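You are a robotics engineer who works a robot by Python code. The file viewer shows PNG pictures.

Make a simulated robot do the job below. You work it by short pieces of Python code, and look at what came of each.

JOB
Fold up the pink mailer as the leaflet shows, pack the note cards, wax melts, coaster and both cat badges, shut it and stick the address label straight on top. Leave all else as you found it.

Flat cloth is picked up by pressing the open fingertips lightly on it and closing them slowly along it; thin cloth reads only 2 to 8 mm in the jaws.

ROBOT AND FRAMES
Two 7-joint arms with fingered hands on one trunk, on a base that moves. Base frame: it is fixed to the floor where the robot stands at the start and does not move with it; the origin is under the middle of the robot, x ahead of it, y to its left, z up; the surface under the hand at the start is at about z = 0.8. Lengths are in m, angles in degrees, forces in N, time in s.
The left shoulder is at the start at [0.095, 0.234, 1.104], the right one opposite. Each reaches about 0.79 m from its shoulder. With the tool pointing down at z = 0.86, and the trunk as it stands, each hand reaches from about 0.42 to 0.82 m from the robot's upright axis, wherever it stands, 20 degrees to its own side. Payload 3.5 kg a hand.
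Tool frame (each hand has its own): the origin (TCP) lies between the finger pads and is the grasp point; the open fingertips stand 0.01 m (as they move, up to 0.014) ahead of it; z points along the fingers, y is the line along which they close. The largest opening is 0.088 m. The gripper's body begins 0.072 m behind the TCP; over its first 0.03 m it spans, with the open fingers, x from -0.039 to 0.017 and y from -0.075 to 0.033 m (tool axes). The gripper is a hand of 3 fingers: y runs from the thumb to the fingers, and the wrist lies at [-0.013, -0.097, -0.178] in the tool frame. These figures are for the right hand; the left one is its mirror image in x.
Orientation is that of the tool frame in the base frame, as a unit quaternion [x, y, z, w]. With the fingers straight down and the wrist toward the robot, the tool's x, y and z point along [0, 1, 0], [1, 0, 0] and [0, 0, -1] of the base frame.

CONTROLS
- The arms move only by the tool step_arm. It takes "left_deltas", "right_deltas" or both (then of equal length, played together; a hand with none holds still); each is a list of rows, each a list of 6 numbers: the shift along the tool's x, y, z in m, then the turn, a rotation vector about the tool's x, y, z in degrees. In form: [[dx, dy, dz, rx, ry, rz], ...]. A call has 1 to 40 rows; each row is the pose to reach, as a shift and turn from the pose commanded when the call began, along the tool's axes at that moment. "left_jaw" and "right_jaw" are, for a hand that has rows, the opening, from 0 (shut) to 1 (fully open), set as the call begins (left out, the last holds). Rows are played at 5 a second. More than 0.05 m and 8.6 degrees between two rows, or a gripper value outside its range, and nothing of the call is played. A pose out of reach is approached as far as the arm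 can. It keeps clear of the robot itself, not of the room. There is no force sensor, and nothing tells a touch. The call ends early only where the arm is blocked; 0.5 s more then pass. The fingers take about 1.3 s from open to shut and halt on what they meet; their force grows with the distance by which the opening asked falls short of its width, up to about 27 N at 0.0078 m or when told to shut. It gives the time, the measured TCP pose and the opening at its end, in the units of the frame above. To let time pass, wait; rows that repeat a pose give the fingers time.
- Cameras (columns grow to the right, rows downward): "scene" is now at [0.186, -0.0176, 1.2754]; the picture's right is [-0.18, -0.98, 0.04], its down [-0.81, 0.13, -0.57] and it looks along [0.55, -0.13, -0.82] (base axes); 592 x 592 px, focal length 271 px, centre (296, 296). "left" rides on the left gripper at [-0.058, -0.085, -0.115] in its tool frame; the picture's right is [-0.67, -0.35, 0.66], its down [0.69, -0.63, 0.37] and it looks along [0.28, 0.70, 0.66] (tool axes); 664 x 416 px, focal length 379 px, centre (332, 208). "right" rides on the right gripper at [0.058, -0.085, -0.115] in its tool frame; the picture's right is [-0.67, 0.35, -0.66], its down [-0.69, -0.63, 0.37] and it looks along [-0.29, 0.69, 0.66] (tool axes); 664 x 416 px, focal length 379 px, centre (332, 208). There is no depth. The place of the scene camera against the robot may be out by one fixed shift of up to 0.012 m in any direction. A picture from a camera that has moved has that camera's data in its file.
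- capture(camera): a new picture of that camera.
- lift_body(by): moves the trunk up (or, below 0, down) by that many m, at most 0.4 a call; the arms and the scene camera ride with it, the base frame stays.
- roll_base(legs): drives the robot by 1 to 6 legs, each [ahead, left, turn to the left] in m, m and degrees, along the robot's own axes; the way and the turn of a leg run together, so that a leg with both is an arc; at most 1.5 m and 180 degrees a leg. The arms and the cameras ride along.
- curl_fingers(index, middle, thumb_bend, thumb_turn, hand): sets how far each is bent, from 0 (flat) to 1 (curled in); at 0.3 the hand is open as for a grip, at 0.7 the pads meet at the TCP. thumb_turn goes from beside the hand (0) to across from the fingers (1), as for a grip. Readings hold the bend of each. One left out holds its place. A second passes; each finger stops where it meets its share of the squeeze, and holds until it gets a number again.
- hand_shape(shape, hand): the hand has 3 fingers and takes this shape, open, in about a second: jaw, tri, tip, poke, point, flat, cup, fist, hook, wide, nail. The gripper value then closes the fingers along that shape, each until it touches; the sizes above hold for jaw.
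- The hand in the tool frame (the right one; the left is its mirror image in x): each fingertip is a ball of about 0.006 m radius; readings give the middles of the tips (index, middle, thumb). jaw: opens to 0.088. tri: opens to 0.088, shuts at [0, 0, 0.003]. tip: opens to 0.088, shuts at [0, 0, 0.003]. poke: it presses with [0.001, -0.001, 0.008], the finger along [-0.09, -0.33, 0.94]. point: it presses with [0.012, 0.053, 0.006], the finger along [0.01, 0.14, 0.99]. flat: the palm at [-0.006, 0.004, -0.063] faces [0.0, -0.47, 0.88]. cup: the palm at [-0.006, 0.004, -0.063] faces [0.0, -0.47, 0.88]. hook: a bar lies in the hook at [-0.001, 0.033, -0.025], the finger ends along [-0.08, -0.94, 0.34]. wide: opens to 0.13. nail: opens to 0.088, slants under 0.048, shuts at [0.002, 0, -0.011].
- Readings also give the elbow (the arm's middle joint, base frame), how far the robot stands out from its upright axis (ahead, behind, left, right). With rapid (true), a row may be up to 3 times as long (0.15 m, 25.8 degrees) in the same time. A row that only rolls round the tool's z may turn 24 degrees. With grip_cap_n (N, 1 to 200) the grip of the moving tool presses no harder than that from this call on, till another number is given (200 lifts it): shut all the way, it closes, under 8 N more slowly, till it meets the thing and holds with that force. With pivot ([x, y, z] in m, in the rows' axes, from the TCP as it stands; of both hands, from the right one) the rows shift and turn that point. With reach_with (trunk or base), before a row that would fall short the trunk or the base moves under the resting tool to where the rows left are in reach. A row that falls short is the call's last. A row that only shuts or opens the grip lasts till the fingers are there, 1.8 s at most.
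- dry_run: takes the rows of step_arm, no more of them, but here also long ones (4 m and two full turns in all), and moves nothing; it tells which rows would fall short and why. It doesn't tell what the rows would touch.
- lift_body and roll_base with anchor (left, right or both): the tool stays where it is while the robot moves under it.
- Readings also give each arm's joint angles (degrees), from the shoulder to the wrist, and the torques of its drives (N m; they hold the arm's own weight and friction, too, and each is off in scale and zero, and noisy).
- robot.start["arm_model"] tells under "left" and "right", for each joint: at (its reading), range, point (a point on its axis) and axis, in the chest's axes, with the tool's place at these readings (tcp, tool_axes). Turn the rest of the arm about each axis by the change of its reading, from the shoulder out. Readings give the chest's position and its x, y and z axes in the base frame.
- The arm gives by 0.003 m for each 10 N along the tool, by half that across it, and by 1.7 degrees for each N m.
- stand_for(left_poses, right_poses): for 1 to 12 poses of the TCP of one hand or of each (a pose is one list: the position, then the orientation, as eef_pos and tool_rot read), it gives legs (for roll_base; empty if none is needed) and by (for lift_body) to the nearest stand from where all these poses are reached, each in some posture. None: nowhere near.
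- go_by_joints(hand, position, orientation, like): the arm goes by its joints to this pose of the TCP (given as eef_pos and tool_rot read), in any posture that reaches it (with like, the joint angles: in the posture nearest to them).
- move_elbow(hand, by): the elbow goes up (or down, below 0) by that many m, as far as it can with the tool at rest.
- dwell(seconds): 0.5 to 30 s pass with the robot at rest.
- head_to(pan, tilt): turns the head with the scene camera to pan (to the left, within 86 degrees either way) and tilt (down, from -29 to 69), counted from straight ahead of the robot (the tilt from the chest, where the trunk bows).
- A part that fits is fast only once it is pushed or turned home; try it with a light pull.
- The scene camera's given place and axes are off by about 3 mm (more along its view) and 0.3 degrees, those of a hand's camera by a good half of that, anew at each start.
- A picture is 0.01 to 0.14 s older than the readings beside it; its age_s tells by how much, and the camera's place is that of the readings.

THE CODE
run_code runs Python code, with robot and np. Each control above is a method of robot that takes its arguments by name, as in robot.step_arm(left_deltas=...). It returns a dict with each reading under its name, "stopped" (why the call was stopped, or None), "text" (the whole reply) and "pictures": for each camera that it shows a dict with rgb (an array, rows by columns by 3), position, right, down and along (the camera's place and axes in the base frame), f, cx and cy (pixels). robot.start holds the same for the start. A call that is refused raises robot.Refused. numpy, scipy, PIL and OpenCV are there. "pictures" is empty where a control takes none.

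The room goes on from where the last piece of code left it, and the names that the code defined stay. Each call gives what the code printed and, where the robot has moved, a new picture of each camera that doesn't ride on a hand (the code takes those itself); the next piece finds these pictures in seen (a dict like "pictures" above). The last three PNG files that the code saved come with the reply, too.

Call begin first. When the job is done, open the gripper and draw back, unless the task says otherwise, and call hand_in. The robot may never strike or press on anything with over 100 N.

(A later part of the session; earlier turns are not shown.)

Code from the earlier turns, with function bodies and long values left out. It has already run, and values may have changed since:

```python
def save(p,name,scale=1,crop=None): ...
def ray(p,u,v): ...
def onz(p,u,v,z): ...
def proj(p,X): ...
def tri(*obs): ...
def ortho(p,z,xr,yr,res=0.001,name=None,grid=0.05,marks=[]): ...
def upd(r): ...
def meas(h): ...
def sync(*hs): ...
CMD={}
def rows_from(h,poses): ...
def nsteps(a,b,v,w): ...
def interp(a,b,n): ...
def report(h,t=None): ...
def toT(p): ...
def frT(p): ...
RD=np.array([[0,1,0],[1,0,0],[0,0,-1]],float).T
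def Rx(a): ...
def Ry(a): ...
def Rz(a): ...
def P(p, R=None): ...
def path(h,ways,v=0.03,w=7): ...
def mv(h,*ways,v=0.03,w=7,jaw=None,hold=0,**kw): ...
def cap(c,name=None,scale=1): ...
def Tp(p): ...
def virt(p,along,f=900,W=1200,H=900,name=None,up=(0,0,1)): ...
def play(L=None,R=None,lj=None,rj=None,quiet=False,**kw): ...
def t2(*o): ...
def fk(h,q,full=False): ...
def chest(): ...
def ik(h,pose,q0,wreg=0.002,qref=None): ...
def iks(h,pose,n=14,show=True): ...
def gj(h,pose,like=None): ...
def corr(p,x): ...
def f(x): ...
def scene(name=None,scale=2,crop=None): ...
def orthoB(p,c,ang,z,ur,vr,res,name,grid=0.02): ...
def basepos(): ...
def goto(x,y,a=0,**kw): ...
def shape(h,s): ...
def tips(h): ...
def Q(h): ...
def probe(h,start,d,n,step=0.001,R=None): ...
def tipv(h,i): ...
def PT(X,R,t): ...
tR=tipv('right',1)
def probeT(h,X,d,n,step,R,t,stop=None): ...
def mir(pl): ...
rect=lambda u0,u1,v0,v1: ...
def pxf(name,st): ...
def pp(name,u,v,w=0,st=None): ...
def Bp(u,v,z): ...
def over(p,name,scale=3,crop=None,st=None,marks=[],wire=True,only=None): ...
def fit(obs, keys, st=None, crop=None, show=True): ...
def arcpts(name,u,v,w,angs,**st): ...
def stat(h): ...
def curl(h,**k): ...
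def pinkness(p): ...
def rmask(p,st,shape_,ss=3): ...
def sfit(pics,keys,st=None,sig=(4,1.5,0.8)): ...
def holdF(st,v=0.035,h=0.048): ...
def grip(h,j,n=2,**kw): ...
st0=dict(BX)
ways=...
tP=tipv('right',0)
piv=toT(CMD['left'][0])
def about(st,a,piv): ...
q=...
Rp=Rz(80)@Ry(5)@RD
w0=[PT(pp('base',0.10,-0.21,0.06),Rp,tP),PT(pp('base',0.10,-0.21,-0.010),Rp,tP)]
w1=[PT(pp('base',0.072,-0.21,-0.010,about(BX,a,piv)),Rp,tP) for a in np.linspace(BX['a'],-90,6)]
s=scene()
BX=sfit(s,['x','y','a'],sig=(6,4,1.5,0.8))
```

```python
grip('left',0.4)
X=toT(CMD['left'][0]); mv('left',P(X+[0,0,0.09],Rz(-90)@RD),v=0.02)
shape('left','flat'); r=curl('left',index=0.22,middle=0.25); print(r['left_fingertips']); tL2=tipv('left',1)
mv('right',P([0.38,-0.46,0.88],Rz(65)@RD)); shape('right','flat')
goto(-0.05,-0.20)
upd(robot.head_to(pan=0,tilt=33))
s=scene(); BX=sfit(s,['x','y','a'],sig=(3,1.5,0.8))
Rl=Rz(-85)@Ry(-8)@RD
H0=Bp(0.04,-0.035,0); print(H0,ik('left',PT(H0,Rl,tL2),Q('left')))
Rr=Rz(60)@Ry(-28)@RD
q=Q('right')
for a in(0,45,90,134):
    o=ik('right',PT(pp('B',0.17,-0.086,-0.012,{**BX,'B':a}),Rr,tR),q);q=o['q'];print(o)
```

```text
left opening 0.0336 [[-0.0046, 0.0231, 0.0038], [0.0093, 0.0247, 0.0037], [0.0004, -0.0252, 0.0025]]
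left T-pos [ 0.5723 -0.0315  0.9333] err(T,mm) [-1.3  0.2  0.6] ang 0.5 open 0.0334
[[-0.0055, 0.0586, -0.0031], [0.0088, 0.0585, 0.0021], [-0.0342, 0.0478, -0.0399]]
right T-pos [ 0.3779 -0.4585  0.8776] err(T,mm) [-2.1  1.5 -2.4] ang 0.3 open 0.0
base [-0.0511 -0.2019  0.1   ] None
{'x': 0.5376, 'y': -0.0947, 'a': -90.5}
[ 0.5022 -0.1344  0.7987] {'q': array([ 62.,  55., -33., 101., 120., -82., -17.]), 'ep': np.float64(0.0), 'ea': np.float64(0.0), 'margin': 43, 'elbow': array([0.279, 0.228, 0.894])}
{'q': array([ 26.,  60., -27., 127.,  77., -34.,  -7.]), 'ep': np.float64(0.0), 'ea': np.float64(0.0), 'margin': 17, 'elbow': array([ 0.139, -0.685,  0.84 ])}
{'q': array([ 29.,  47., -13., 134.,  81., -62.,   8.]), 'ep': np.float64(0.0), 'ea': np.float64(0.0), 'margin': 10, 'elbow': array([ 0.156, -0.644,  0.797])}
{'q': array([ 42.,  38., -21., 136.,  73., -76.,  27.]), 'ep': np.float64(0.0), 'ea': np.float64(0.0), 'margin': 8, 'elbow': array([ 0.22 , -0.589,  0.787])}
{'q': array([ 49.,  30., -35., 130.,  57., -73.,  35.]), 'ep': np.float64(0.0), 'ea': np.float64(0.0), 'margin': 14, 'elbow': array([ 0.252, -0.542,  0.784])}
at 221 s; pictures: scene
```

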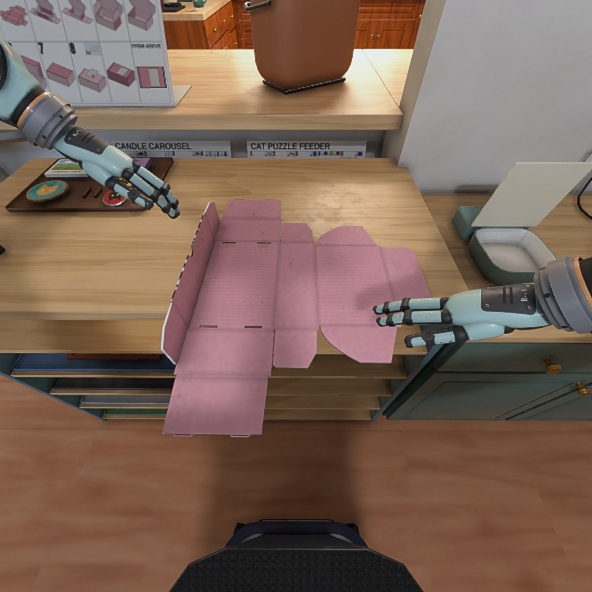

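```python
mv('left',PT(H0+[0,0,0.11],Rl,tL2),PT(H0+[0,0,0.02],Rl,tL2),v=0.02)
mv('left',PT(H0+[0,0,0.004],Rl,tL2),v=0.005); stat('left')
X=pp('B',0.17,-0.088,-0.032); print(X)
mv('right',PT([0.41,-0.41,0.87],Rr,tR),PT([0.41,-0.41,X[2]],Rr,tR),v=0.02)
mv('right',PT([0.42,X[1]-0.03,X[2]],Rr,tR),PT(X,Rr,tR),v=0.015)
print(Q('right'))
s=scene(); over(s,'b.png',3,(120,160,520,460),wire=False,marks=list(tips('right')))
```

```text
left T-pos [ 0.4888 -0.0748  0.8116] err(T,mm) [ 0.4  2.3 -1. ] ang 0.2 open 0.0326
left T-pos [ 0.4894 -0.0748  0.7993] err(T,mm) [1.  2.3 2.7] ang 1.4 open 0.0326
left T-pos [ 0.4894 -0.0748  0.7993] err(T,mm) [1.  2.3 2.7] ang 1.4 open 0.0326
   tips  [[0.4891, -0.1324, 0.8118], [0.5038, -0.131, 0.8061], [0.4589, -0.1185, 0.8463]] [0.23, 0.24, 0.35, 0.18] [7.35, 5.57, 2.57, 0.31, -0.23, -0.41, 0.0]
[ 0.4481 -0.2639  0.7667]
right T-pos [ 0.3652 -0.4669  0.7113] err(T,mm) [-1.5 -0.1  1.3] ang 0.3 open 0.0805
right T-pos [ 0.4037 -0.3199  0.7101] err(T,mm) [-1.2  0.7  0.1] ang 0.2 open 0.0805
[17.8, 44.2, -15.8, 124.8, 82.4, -50.8, -15.6]
at 233 s; pictures: scene, b.png
```

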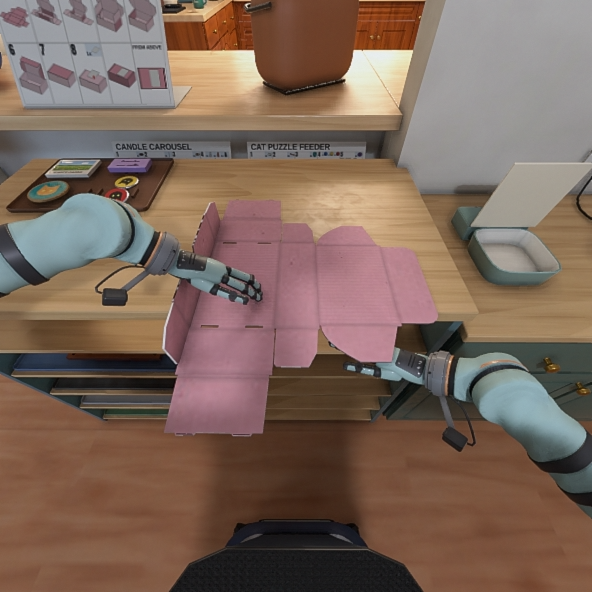

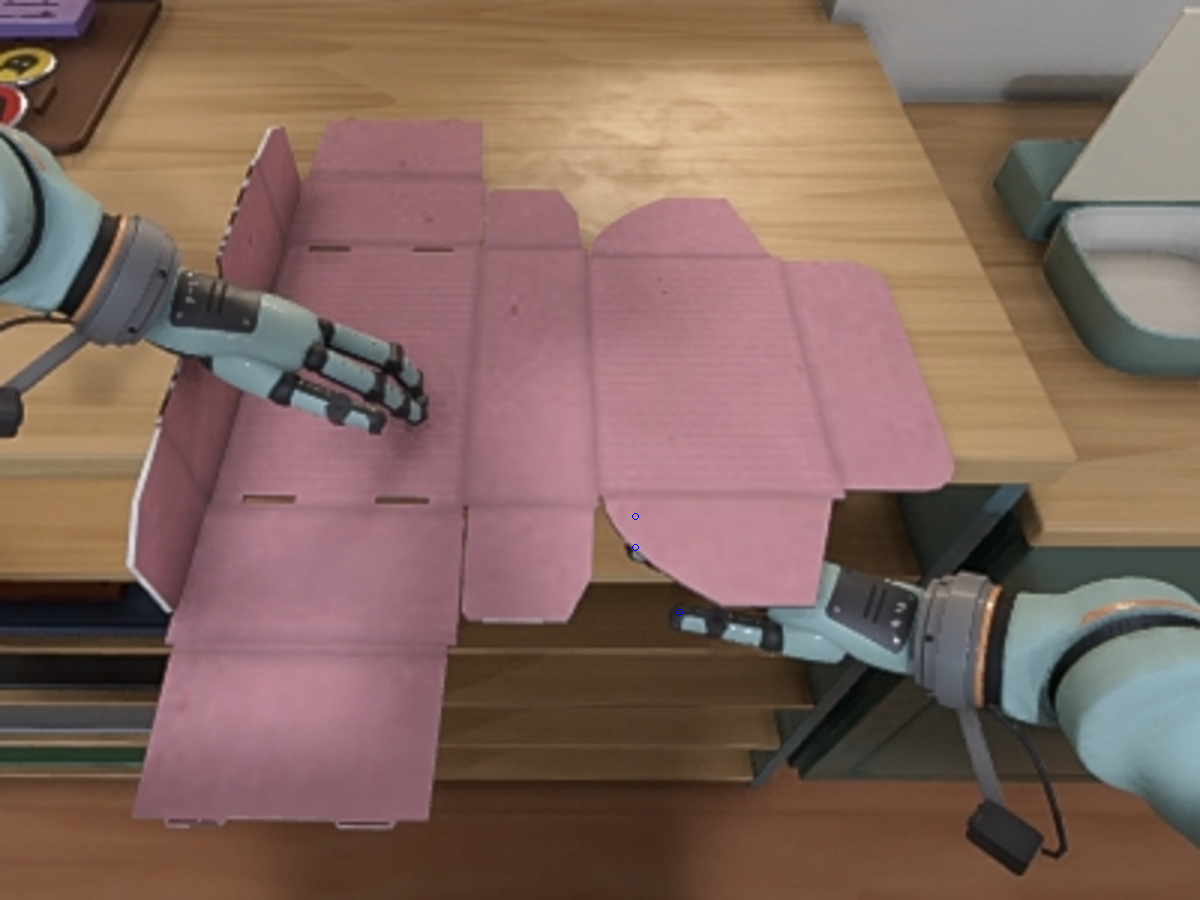

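```python
mv('left',PT(H0+[0,0,0.002],Rl,tL2),v=0.005)
ways=[PT(pp('B',0.17,-0.088,-0.010),Rr,tR)]+[PT(pp('B',0.17,-0.088+0.04*np.clip((a-18)/42,0,1),-0.010,{**BX,'B':a}),Rr,tR) for a in range(6,61,6)]
mv('right',*ways,v=0.008)
stat('left')
s=scene(); over(s,'b.png',3,(120,120,520,420),st={**BX,'B':60})
```

```text
left T-pos [ 0.4885 -0.077   0.7992] err(T,mm) [0.1 0.1 4.6] ang 1.5 open 0.0326
right T-pos [ 0.4451 -0.281   0.8253] err(T,mm) [-0.1 -1.6  1.2] ang 0.2 open 0.0003
left T-pos [ 0.4901 -0.0778  0.8008] err(T,mm) [ 1.7 -0.7  6.2] ang 1.8 open 0.0326
   tips  [[0.4899, -0.1353, 0.8138], [0.5043, -0.1339, 0.8079], [0.4596, -0.1212, 0.848]] [0.23, 0.24, 0.35, 0.18] [4.99, 5.87, 0.81, 0.15, -0.54, -1.21, -0.08]
at 239 s; pictures: scene, b.png
```

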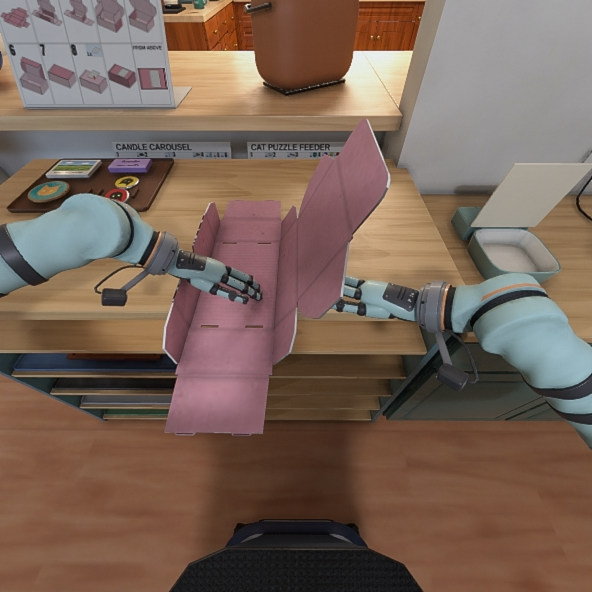

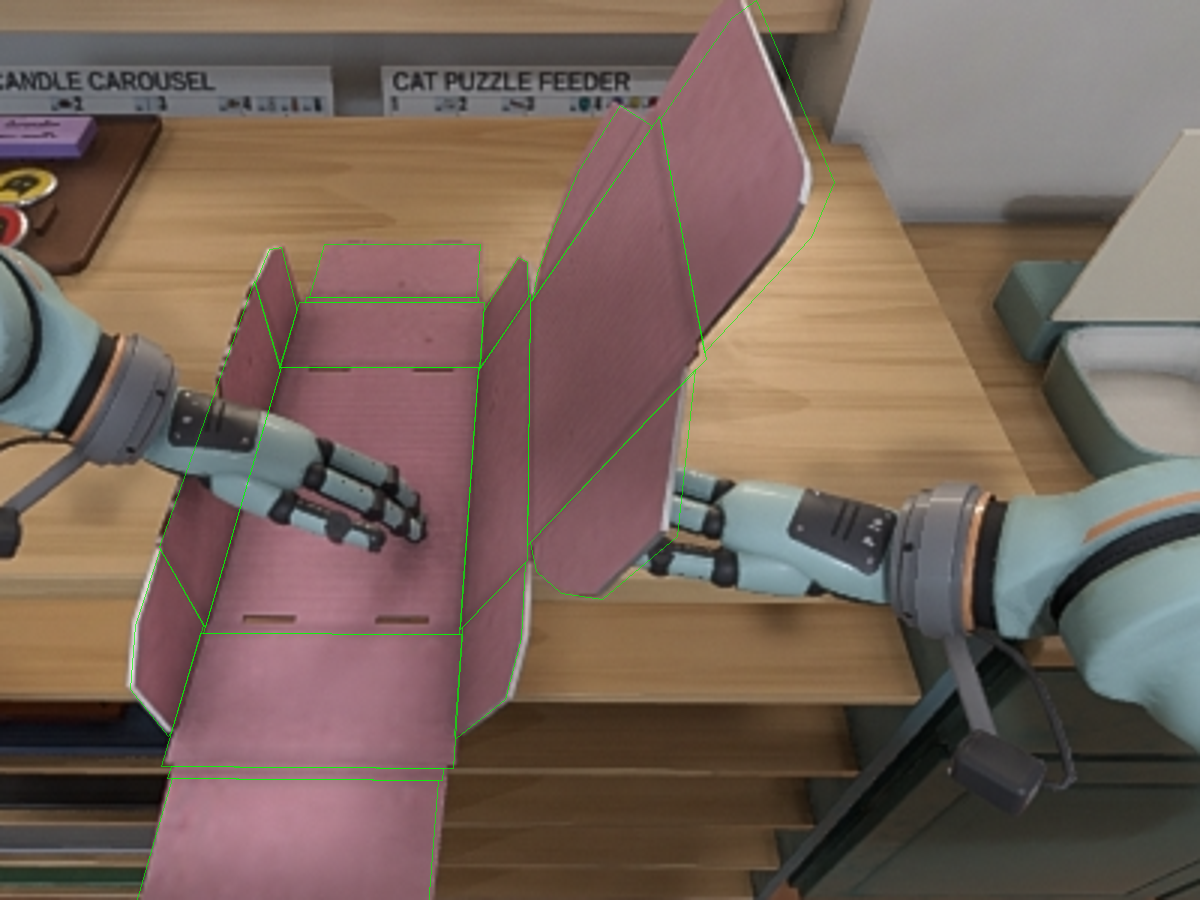

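```python
ways=[PT(pp('B',0.17-0.038*np.clip((a-60)/36,0,1),-0.048+0.018*(a-60)/48,-0.011,{**BX,'B':a}),Rr,tR) for a in range(66,109,6)]
mv('right',*ways,v=0.008)
stat('left');print(Q('right'))
s=scene(); over(s,'b.png',3,(120,120,520,420),st={**BX,'B':108})
ways=[PT(pp('B',0.132,-0.03,-0.011,{**BX,'B':a}),Rr,tR) for a in range(102,59,-6)]
mv('right',*ways,v=0.008)
s=scene(); over(s,'a.png',3,(120,80,520,420),st={**BX,'B':68})
```

```text
right T-pos [ 0.4642 -0.211   0.8086] err(T,mm) [0.5 0.8 3.7] ang 1.1 open 0.0003
left T-pos [ 0.4898 -0.0782  0.7974] err(T,mm) [ 1.4 -1.   2.8] ang 1.4 open 0.0326
   tips  [[0.4896, -0.1357, 0.8099], [0.5044, -0.1355, 0.8074], [0.4594, -0.1219, 0.8444]] [0.23, 0.24, 0.35, 0.18] [7.52, 5.97, 1.69, 0.91, -0.17, -0.99, -0.04]
[46.1, 35.7, -26.0, 121.2, 70.6, -63.8, 15.2]
right T-pos [ 0.4638 -0.2619  0.7923] err(T,mm) [ 0.4 -0.4  1.6] ang 0.4 open 0.0804
at 244 s; pictures: scene, b.png, a.png
```

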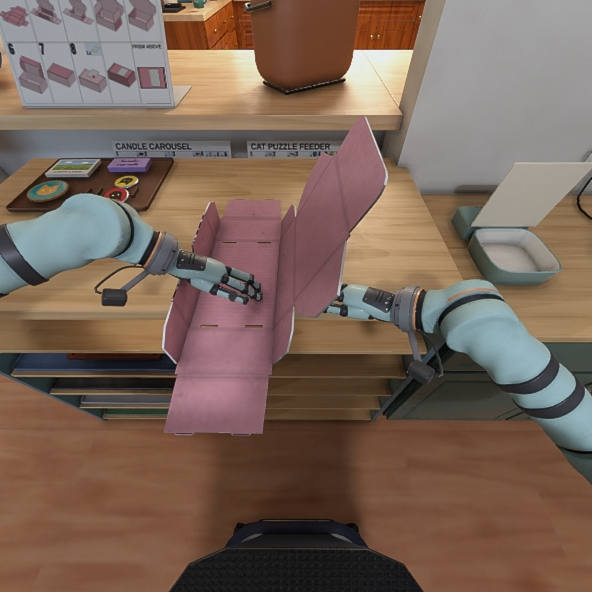

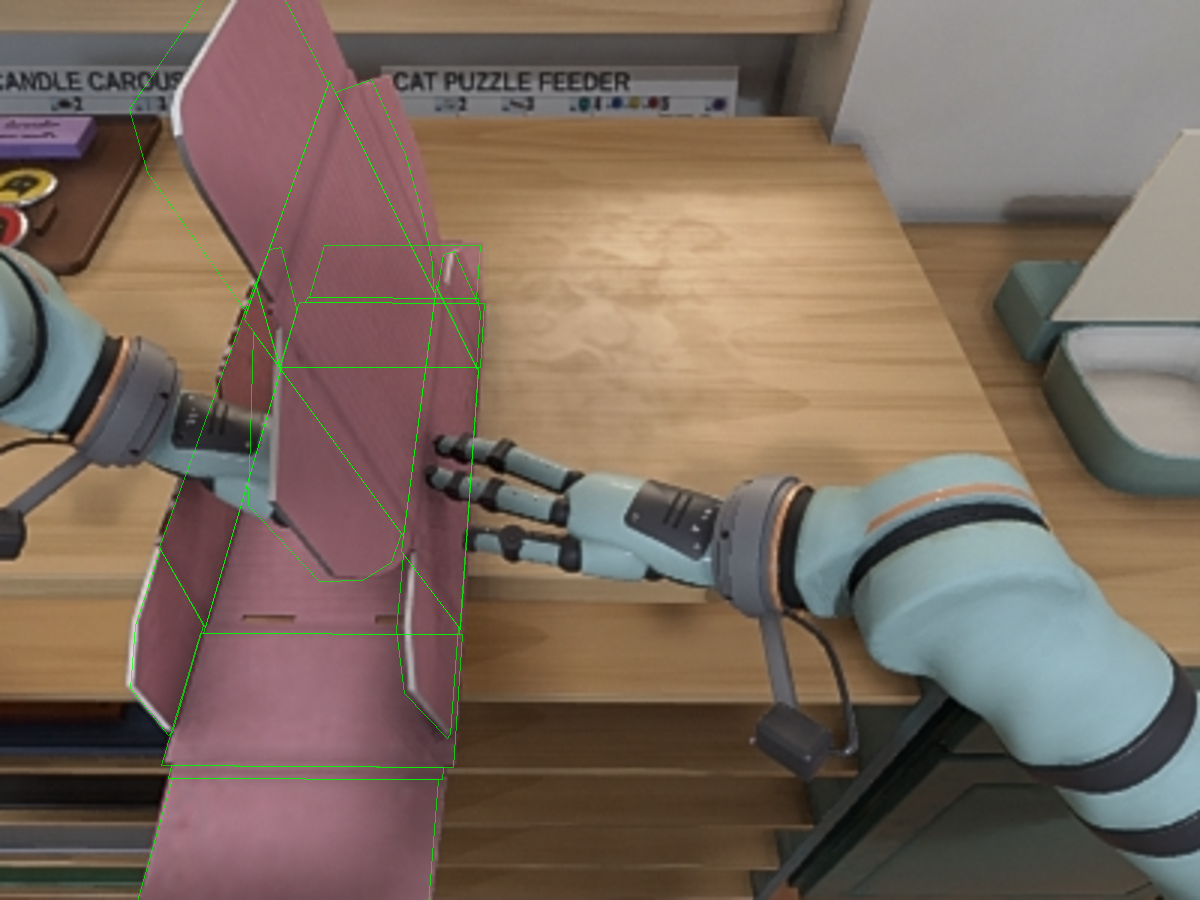

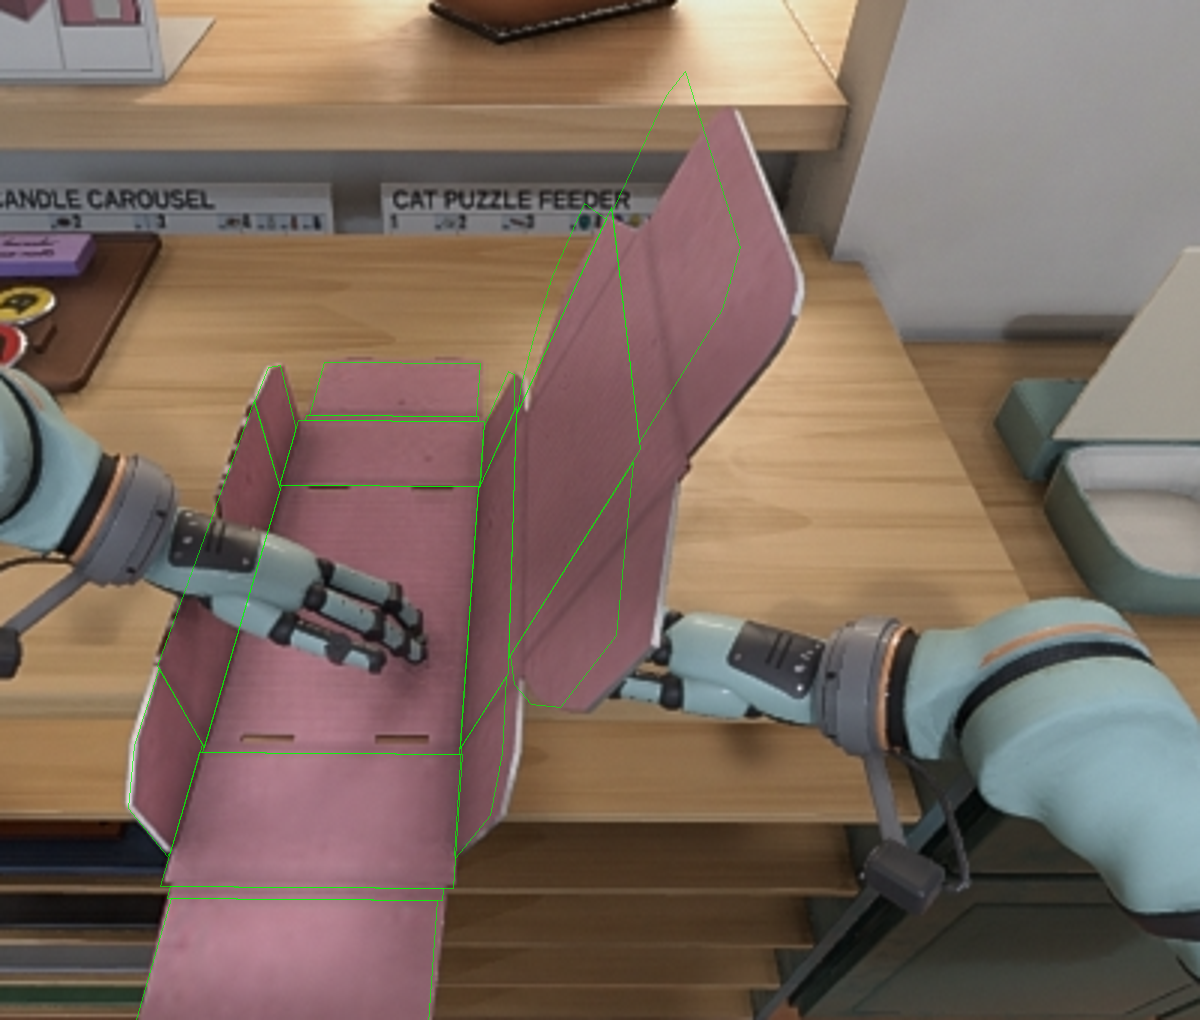

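```python
mv('left',PT(H0+[0,0,0.025],Rl,tL2),v=0.01)
Rl=Rz(-88)@Ry(-3)@RD; H0=Bp(0.027,-0.03,0)
mv('left',PT(H0+[0,0,0.025],Rl,tL2),PT(H0+[0,0,0.003],Rl,tL2),v=0.006)
ways=[PT(pp('B',0.130,-0.03,-0.010,{**BX,'B':a}),Rr,tR) for a in range(66,129,6)]+[PT(pp('B',0.130,-0.03,-0.010,{**BX,'B':129}),Rr,tR)]
mv('right',*ways,v=0.008)
stat('left');stat('right')
s=scene(); over(s,'b.png',3,(60,120,460,420),st={**BX,'B':126})
```

```text
left T-pos [ 0.4901 -0.0752  0.8172] err(T,mm) [ 1.7  1.9 -0.4] ang 0.2 open 0.0326
left T-pos [ 0.4991 -0.0617  0.8051] err(T,mm) [2.6 1.5 4.4] ang 1.3 open 0.0326
right T-pos [ 0.4656 -0.1902  0.7987] err(T,mm) [1.6 0.1 3.4] ang 0.8 open 0.0804
left T-pos [ 0.4969 -0.0627  0.8065] err(T,mm) [0.3 0.5 5.8] ang 1.9 open 0.0326
   tips  [[0.4932, -0.121, 0.8145], [0.5098, -0.1199, 0.8073], [0.4638, -0.1081, 0.85]] [0.23, 0.25, 0.35, 0.18] [5.29, 5.13, 0.82, -0.29, -0.91, -0.95, -0.04]
right T-pos [ 0.4656 -0.1902  0.7987] err(T,mm) [1.6 0.1 3.4] ang 0.8 open 0.0804
   tips  [[0.4883, -0.1338, 0.8564], [0.5093, -0.1337, 0.8561], [0.4488, -0.1525, 0.8558]] [0.0, 0.0, 0.32, 0.0] [8.79, 1.53, 1.97, 3.12, 0.4, 0.65, -0.11]
at 250 s; pictures: scene, b.png
```

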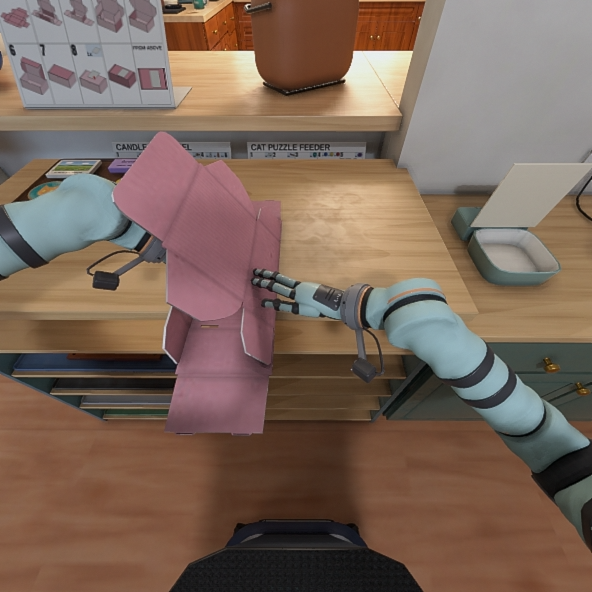

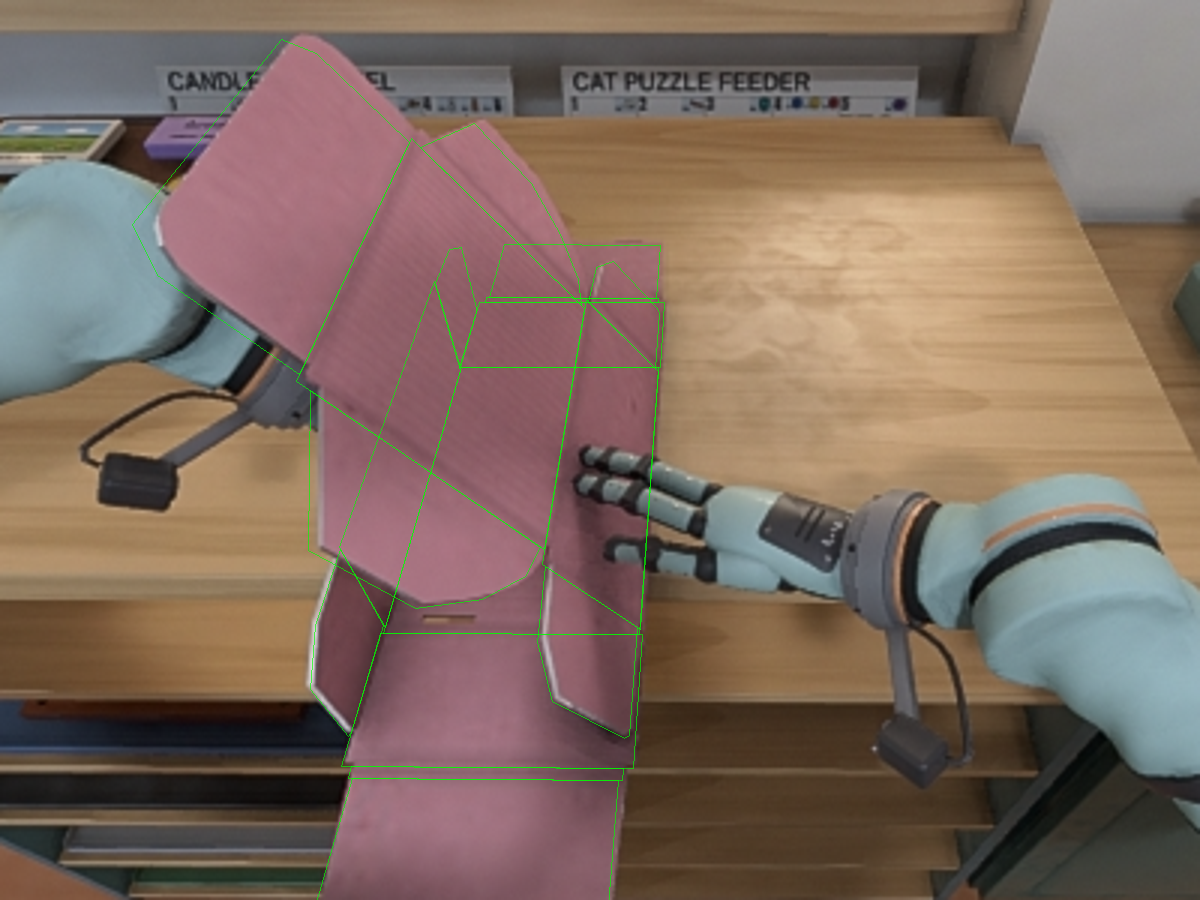

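```python
mv('right',PT(pp('B',0.130,-0.03,-0.010,{**BX,'B':133}),Rr,tR),v=0.004)
upd(robot.dwell(seconds=8))
s=scene(); st=sfit(s,['B','lid'],{**BX,'B':128})
ways=[PT(pp('B',0.130,-0.03,-0.010,{**BX,'B':a}),Rr,tR) for a in range(126,65,-6)]
mv('right',*ways,v=0.008,hold=3)
s=scene(); st=sfit(s,['x','y','a','B','lid','tuck'],{**BX,'B':86},sig=(6,4,1.5,0.8)); over(s,'b.png',3,(60,60,460,420),st=st)
```

```text
right T-pos [ 0.466  -0.1869  0.7961] err(T,mm) [ 2.  -0.2  3. ] ang 0.9 open 0.0804
{'B': 128.3, 'lid': 1.4}
right T-pos [ 0.4647 -0.2534  0.7941] err(T,mm) [1.3 1.  0.9] ang 0.1 open 0.0002
{'x': 0.5377, 'y': -0.0967, 'a': -90.7, 'B': 107.7, 'lid': -7.4, 'tuck': 10.3}
at 262 s; pictures: scene, b.png
```

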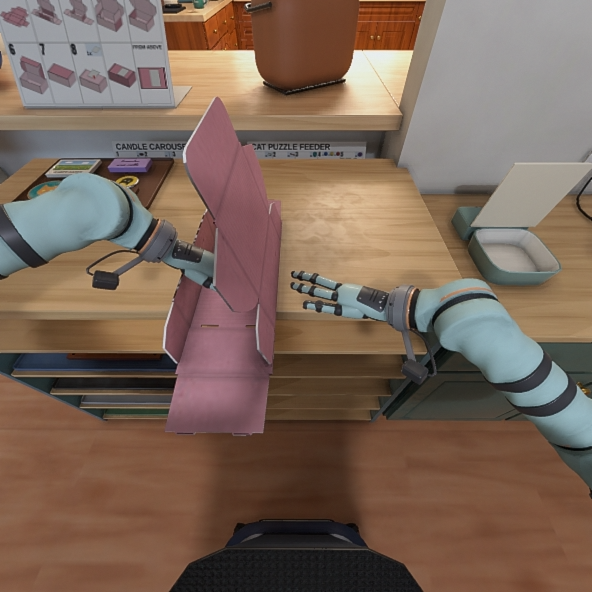

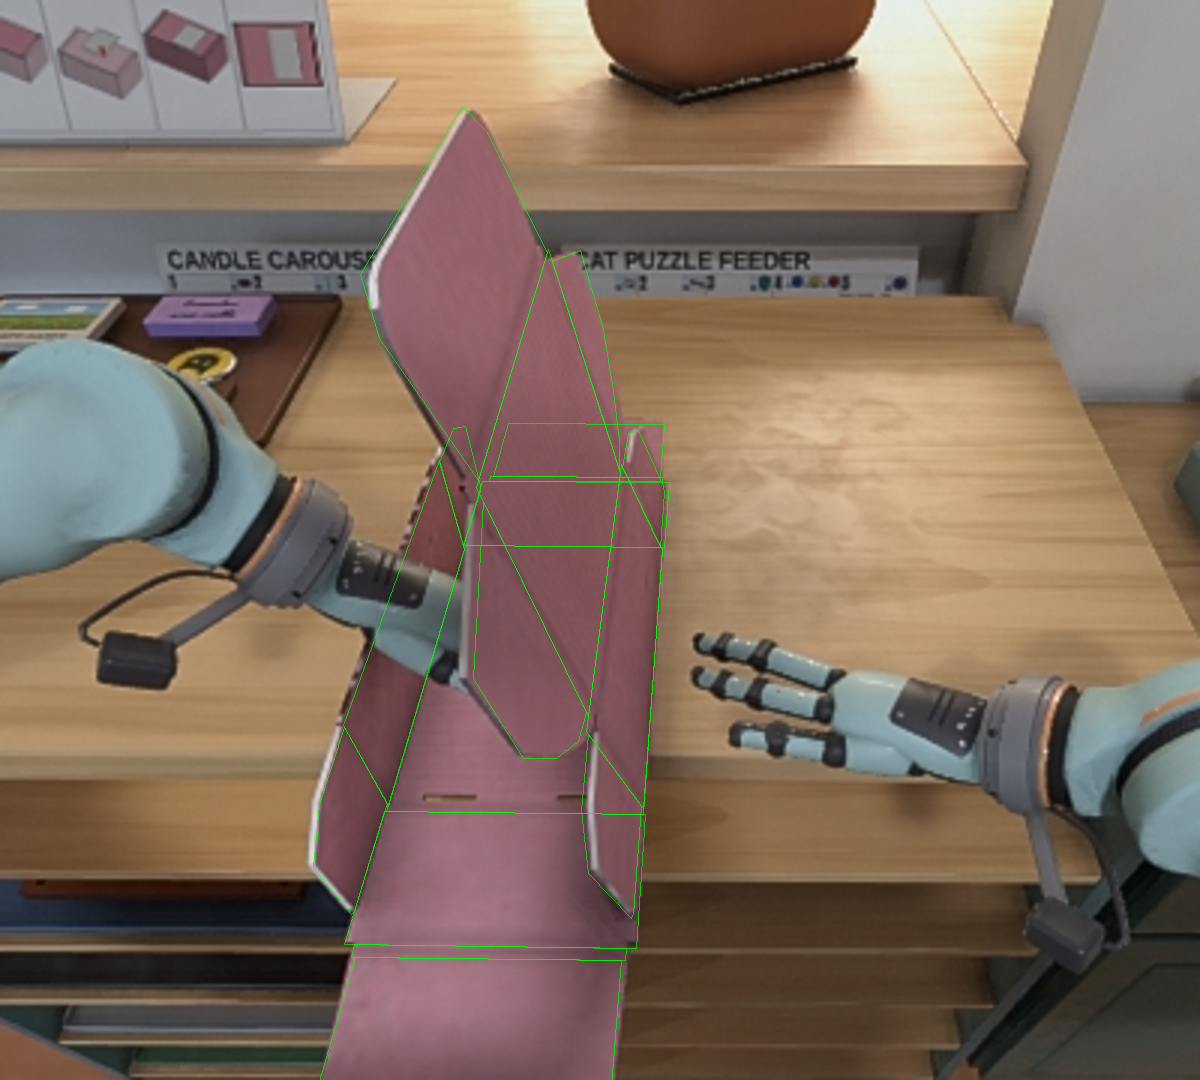

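```python
def edgeang(s,name,u,v,uv,st): return fit([(s,name,u,v,*uv)],[name],st)
upd(robot.dwell(seconds=15))
s=scene(); st=sfit(s,['B','lid','tuck'],{**BX,'B':103,'tuck':4},sig=(1.5,0.8)); over(s,'b.png',3,(60,60,460,420),st={**BX,'B':103,'tuck':4})
pr=Tp(cap('right')); over(pr,'r.png',1.5,st={**BX,'B':103,'tuck':4})
```

```text
{'B': 102.5, 'lid': 1.1, 'tuck': 2.0}
at 277 s; pictures: scene, b.png, r.png
```

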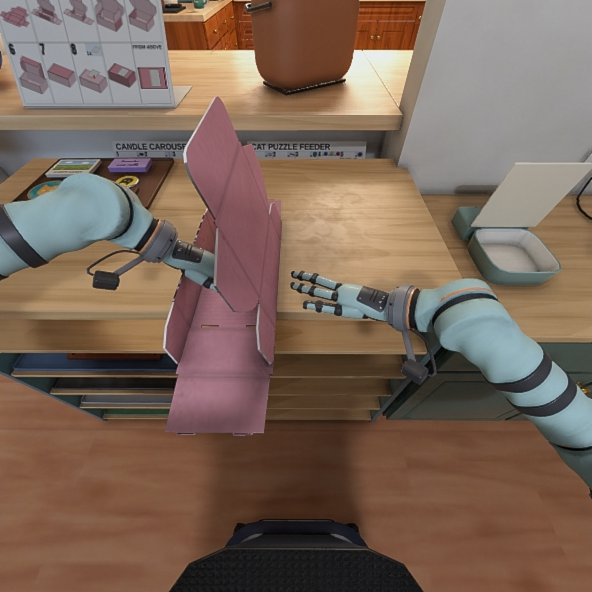

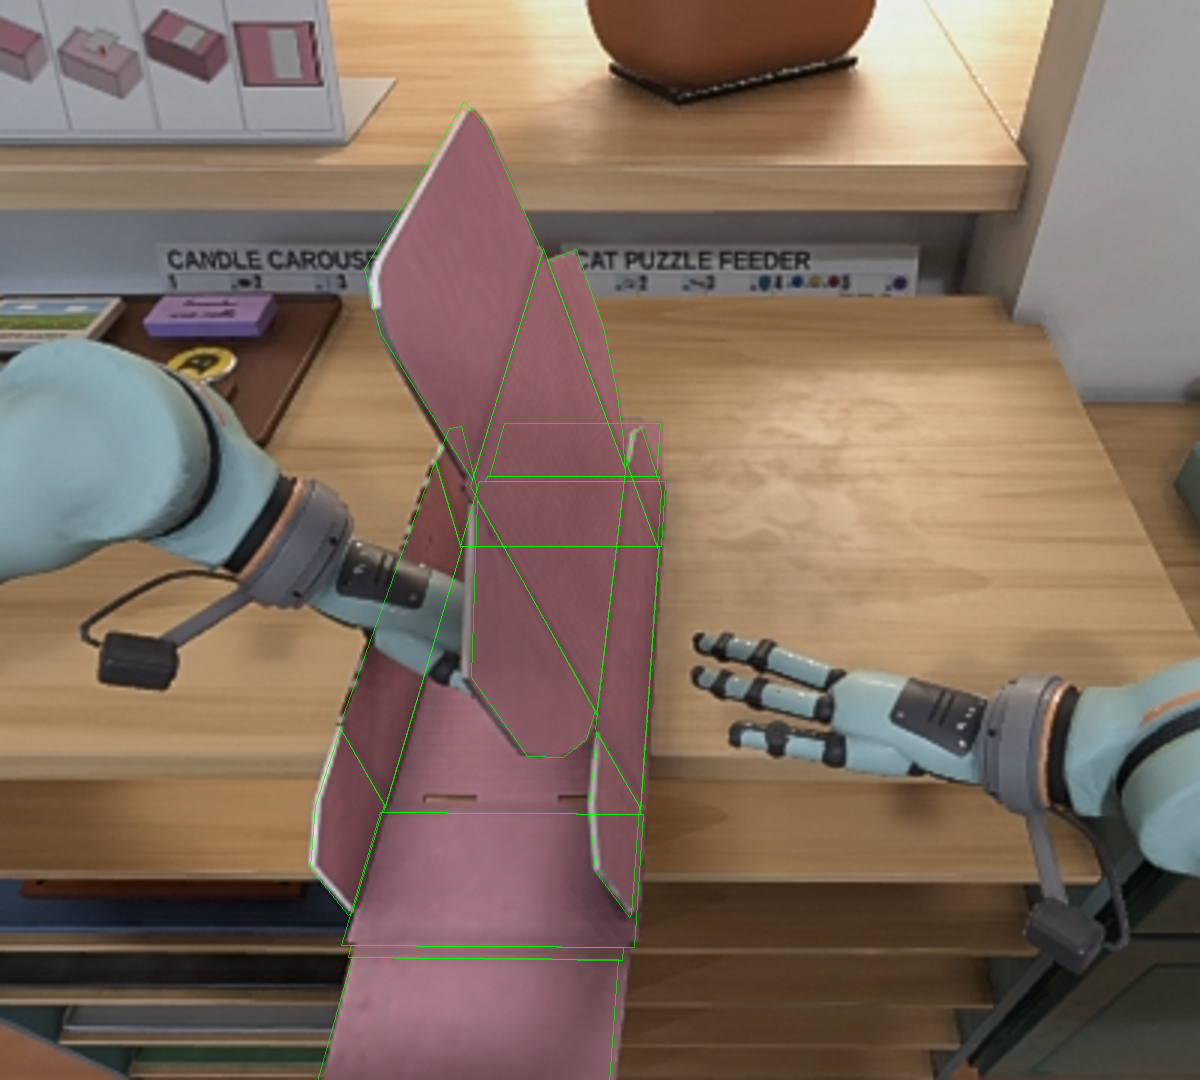

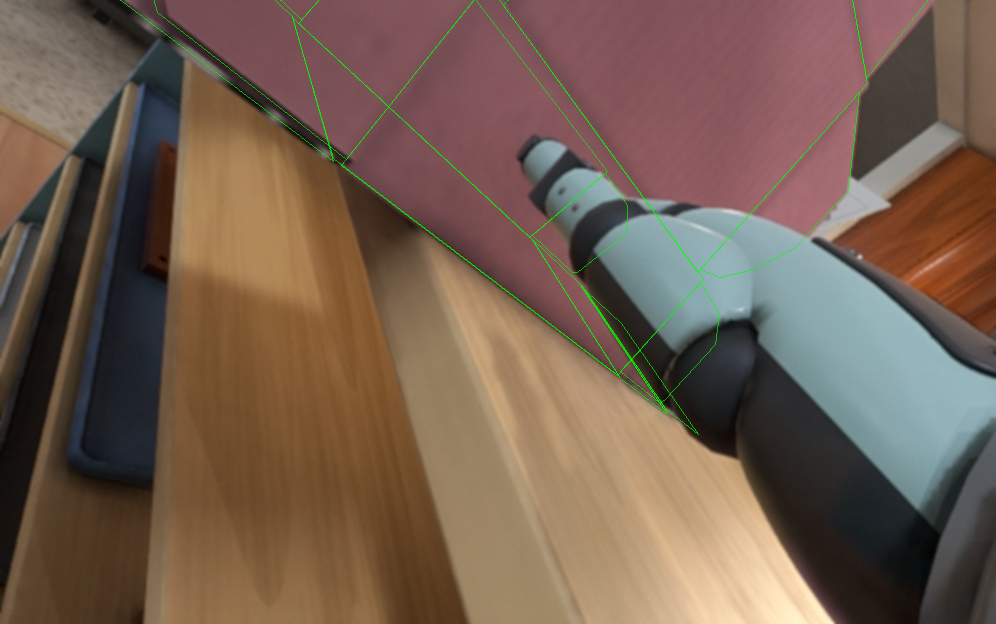

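```python
BX.update(x=0.5377,y=-0.096,a=-90.6,B=103,tuck=3)
mv('right',PT([0.48,-0.33,0.92],Rr,tR),P([0.50,-0.32,1.0],Rz(75)@Ry(-10)@RD))
shape('right','jaw'); tJ=tipv('right',1)
Rj=Rz(85)@Ry(-10)@RD
def pullpt(d,w=0.008): return pp('tuck',0.318,-0.02,w,{**BX,'B':103-d,'lid':-0.78*d,'tuck':3-0.19*d})
X=pullpt(0,0.025);print(X)
mv('right',PT([X[0],-0.26,1.11],Rj,tJ),PT([X[0],X[1],1.11],Rj,tJ)); print(Q('right'))
mv('right',PT(X,Rj,tJ),v=0.015)
mv('right',*[PT(pullpt(d),Rj,tJ) for d in range(0,21,4)],v=0.012)
s=scene(); over(s,'b.png',3,(100,60,500,420),st={**BX,'B':83,'lid':-15.6,'tuck':-1})
```

```text
right T-pos [ 0.4996 -0.3189  1.0009] err(T,mm) [-0.4  1.1  0.9] ang 0.2 open 0.0002
[ 0.5178 -0.0833  1.0334]
right T-pos [ 0.5046 -0.1315  1.1057] err(T,mm) [-0.3  0.6  1.7] ang 0.2 open 0.0822
[116.6, 33.5, -41.3, 68.3, 134.0, -98.3, 12.3]
right T-pos [ 0.5051 -0.1318  1.0296] err(T,mm) [0.1 0.3 2.2] ang 0.3 open 0.0822
right T-pos [ 0.5042 -0.2838  1.0321] err(T,mm) [ 0.8 -0.5  1.9] ang 0.2 open 0.0822
at 291 s; pictures: scene, b.png
```

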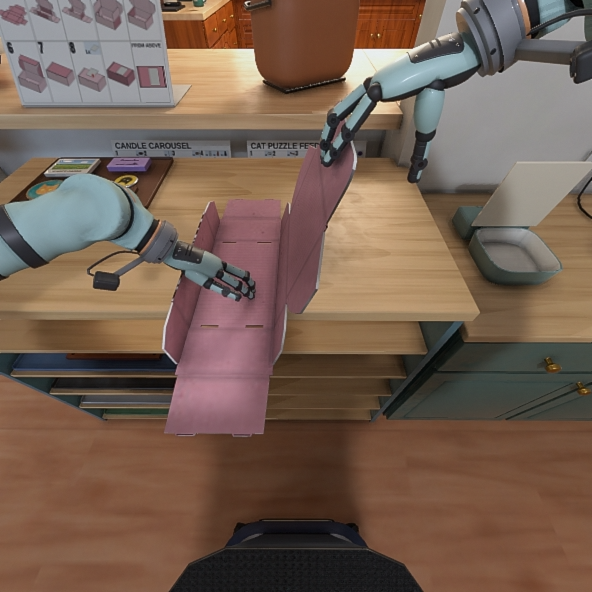

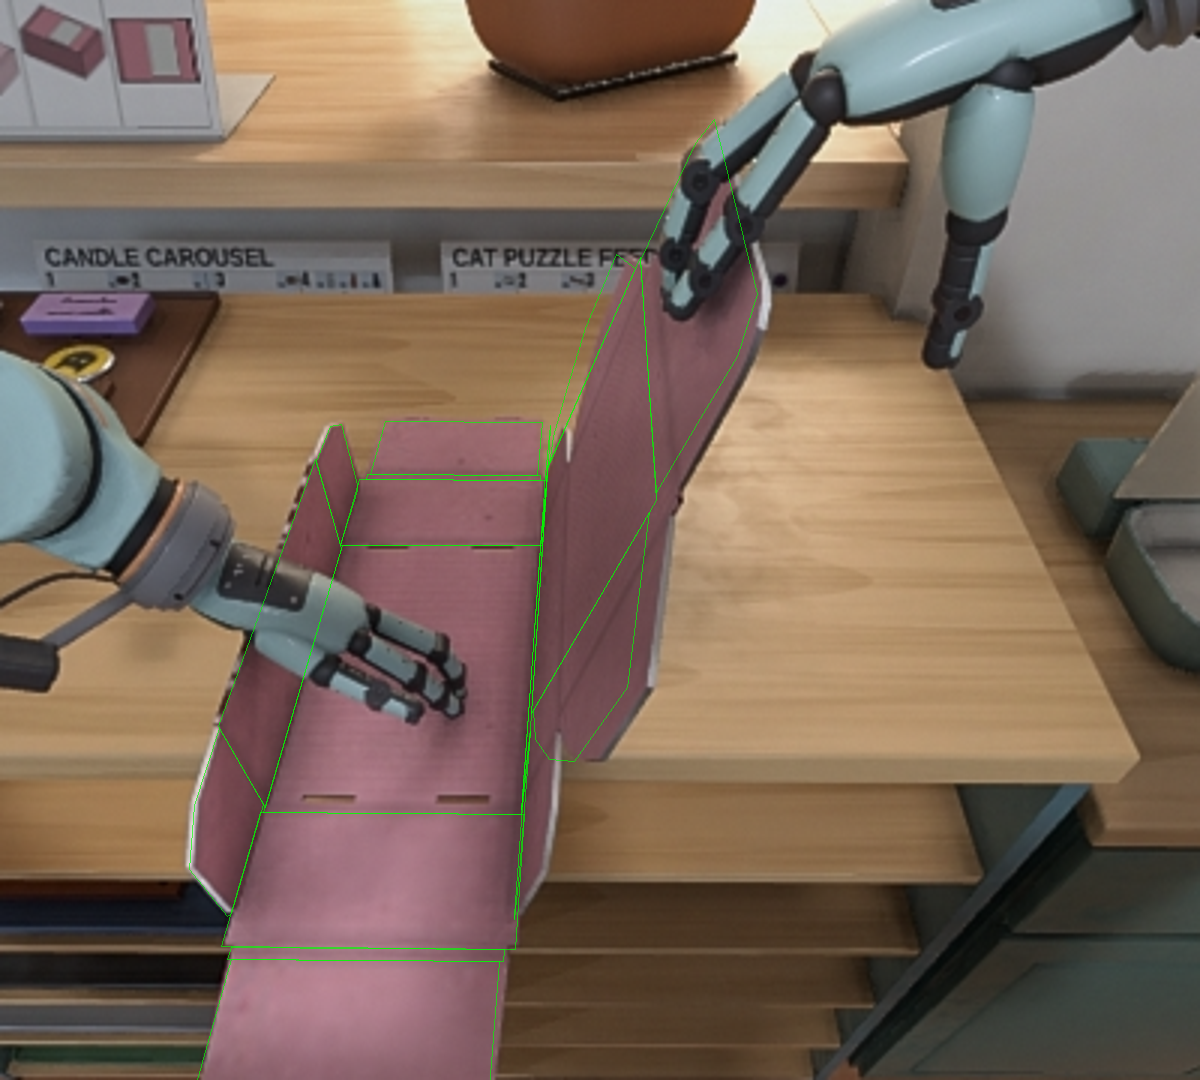

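```python
st=sfit(s,['B','lid','tuck'],{**BX,'B':72,'lid':-5},sig=(1.5,0.8))
mv('right',*[PT(pullpt(d),Rj,tJ) for d in range(16,-1,-4)],v=0.012,hold=3)
s=scene(); st=sfit(s,['B','lid','tuck'],{**BX,'B':95},sig=(4,1.5,0.8)); over(s,'b.png',3,(100,60,500,420),st=st)
```

```text
{'B': 72.3, 'lid': -2.8, 'tuck': 0.4}
right T-pos [ 0.5063 -0.1493  1.035 ] err(T,mm) [ 1.5 -0.8  2.9] ang 0.3 open 0.0822
{'B': 86.4, 'lid': 2.5, 'tuck': -15.2}
at 295 s; pictures: scene, b.png
```

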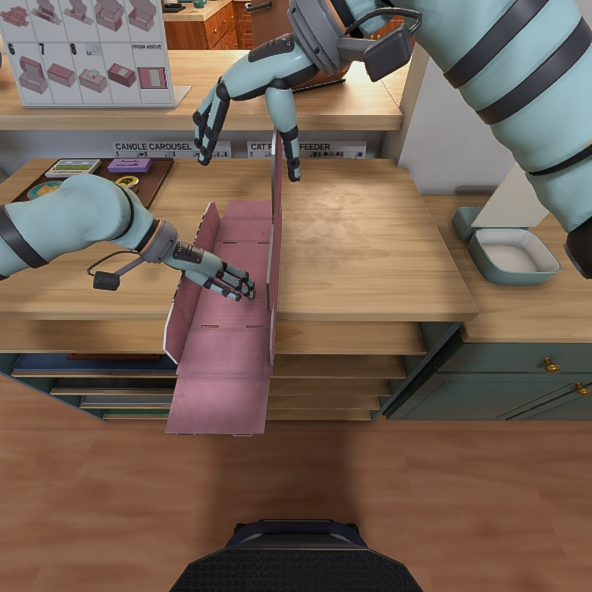

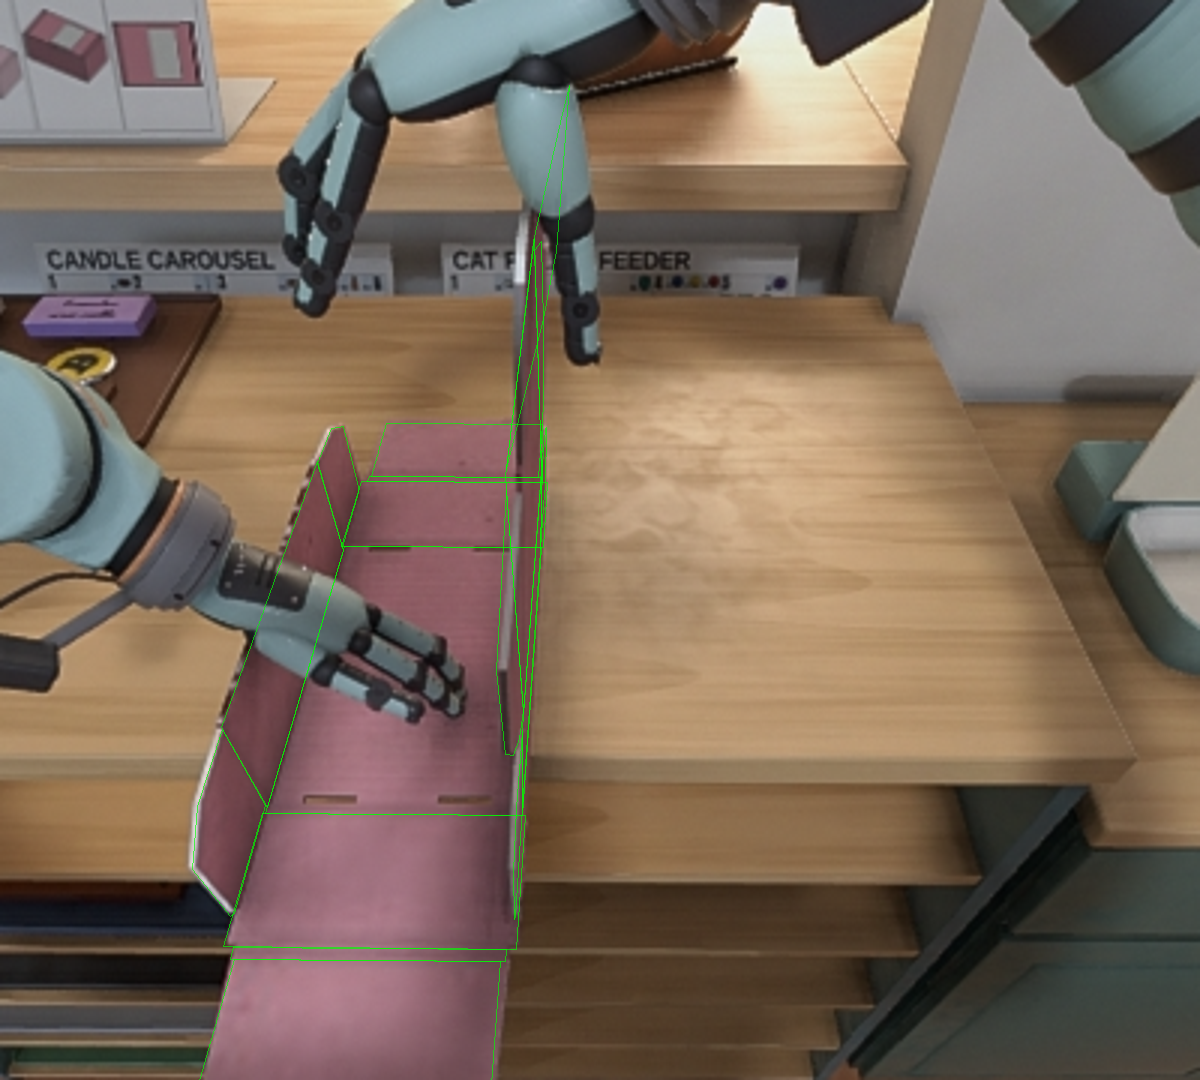

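```python
X=toT(CMD['right'][0])
mv('right',P(X+[0,-0.035,0],Rj),P(X+[0,-0.035,0.08],Rj),P([0.46,-0.40,1.08],Rz(60)@RD),v=0.02)
s=scene(); st=sfit(s,['B'],{**BX,'B':87,'lid':0,'tuck':2},sig=(1.5,0.8)); over(s,'b.png',3,(100,60,500,420),st=st)
```

```text
right T-pos [ 0.4612 -0.4013  1.0818] err(T,mm) [ 1.2 -1.3  1.8] ang 0.4 open 0.0822
{'B': 86.7}
at 299 s; pictures: scene, b.png
```

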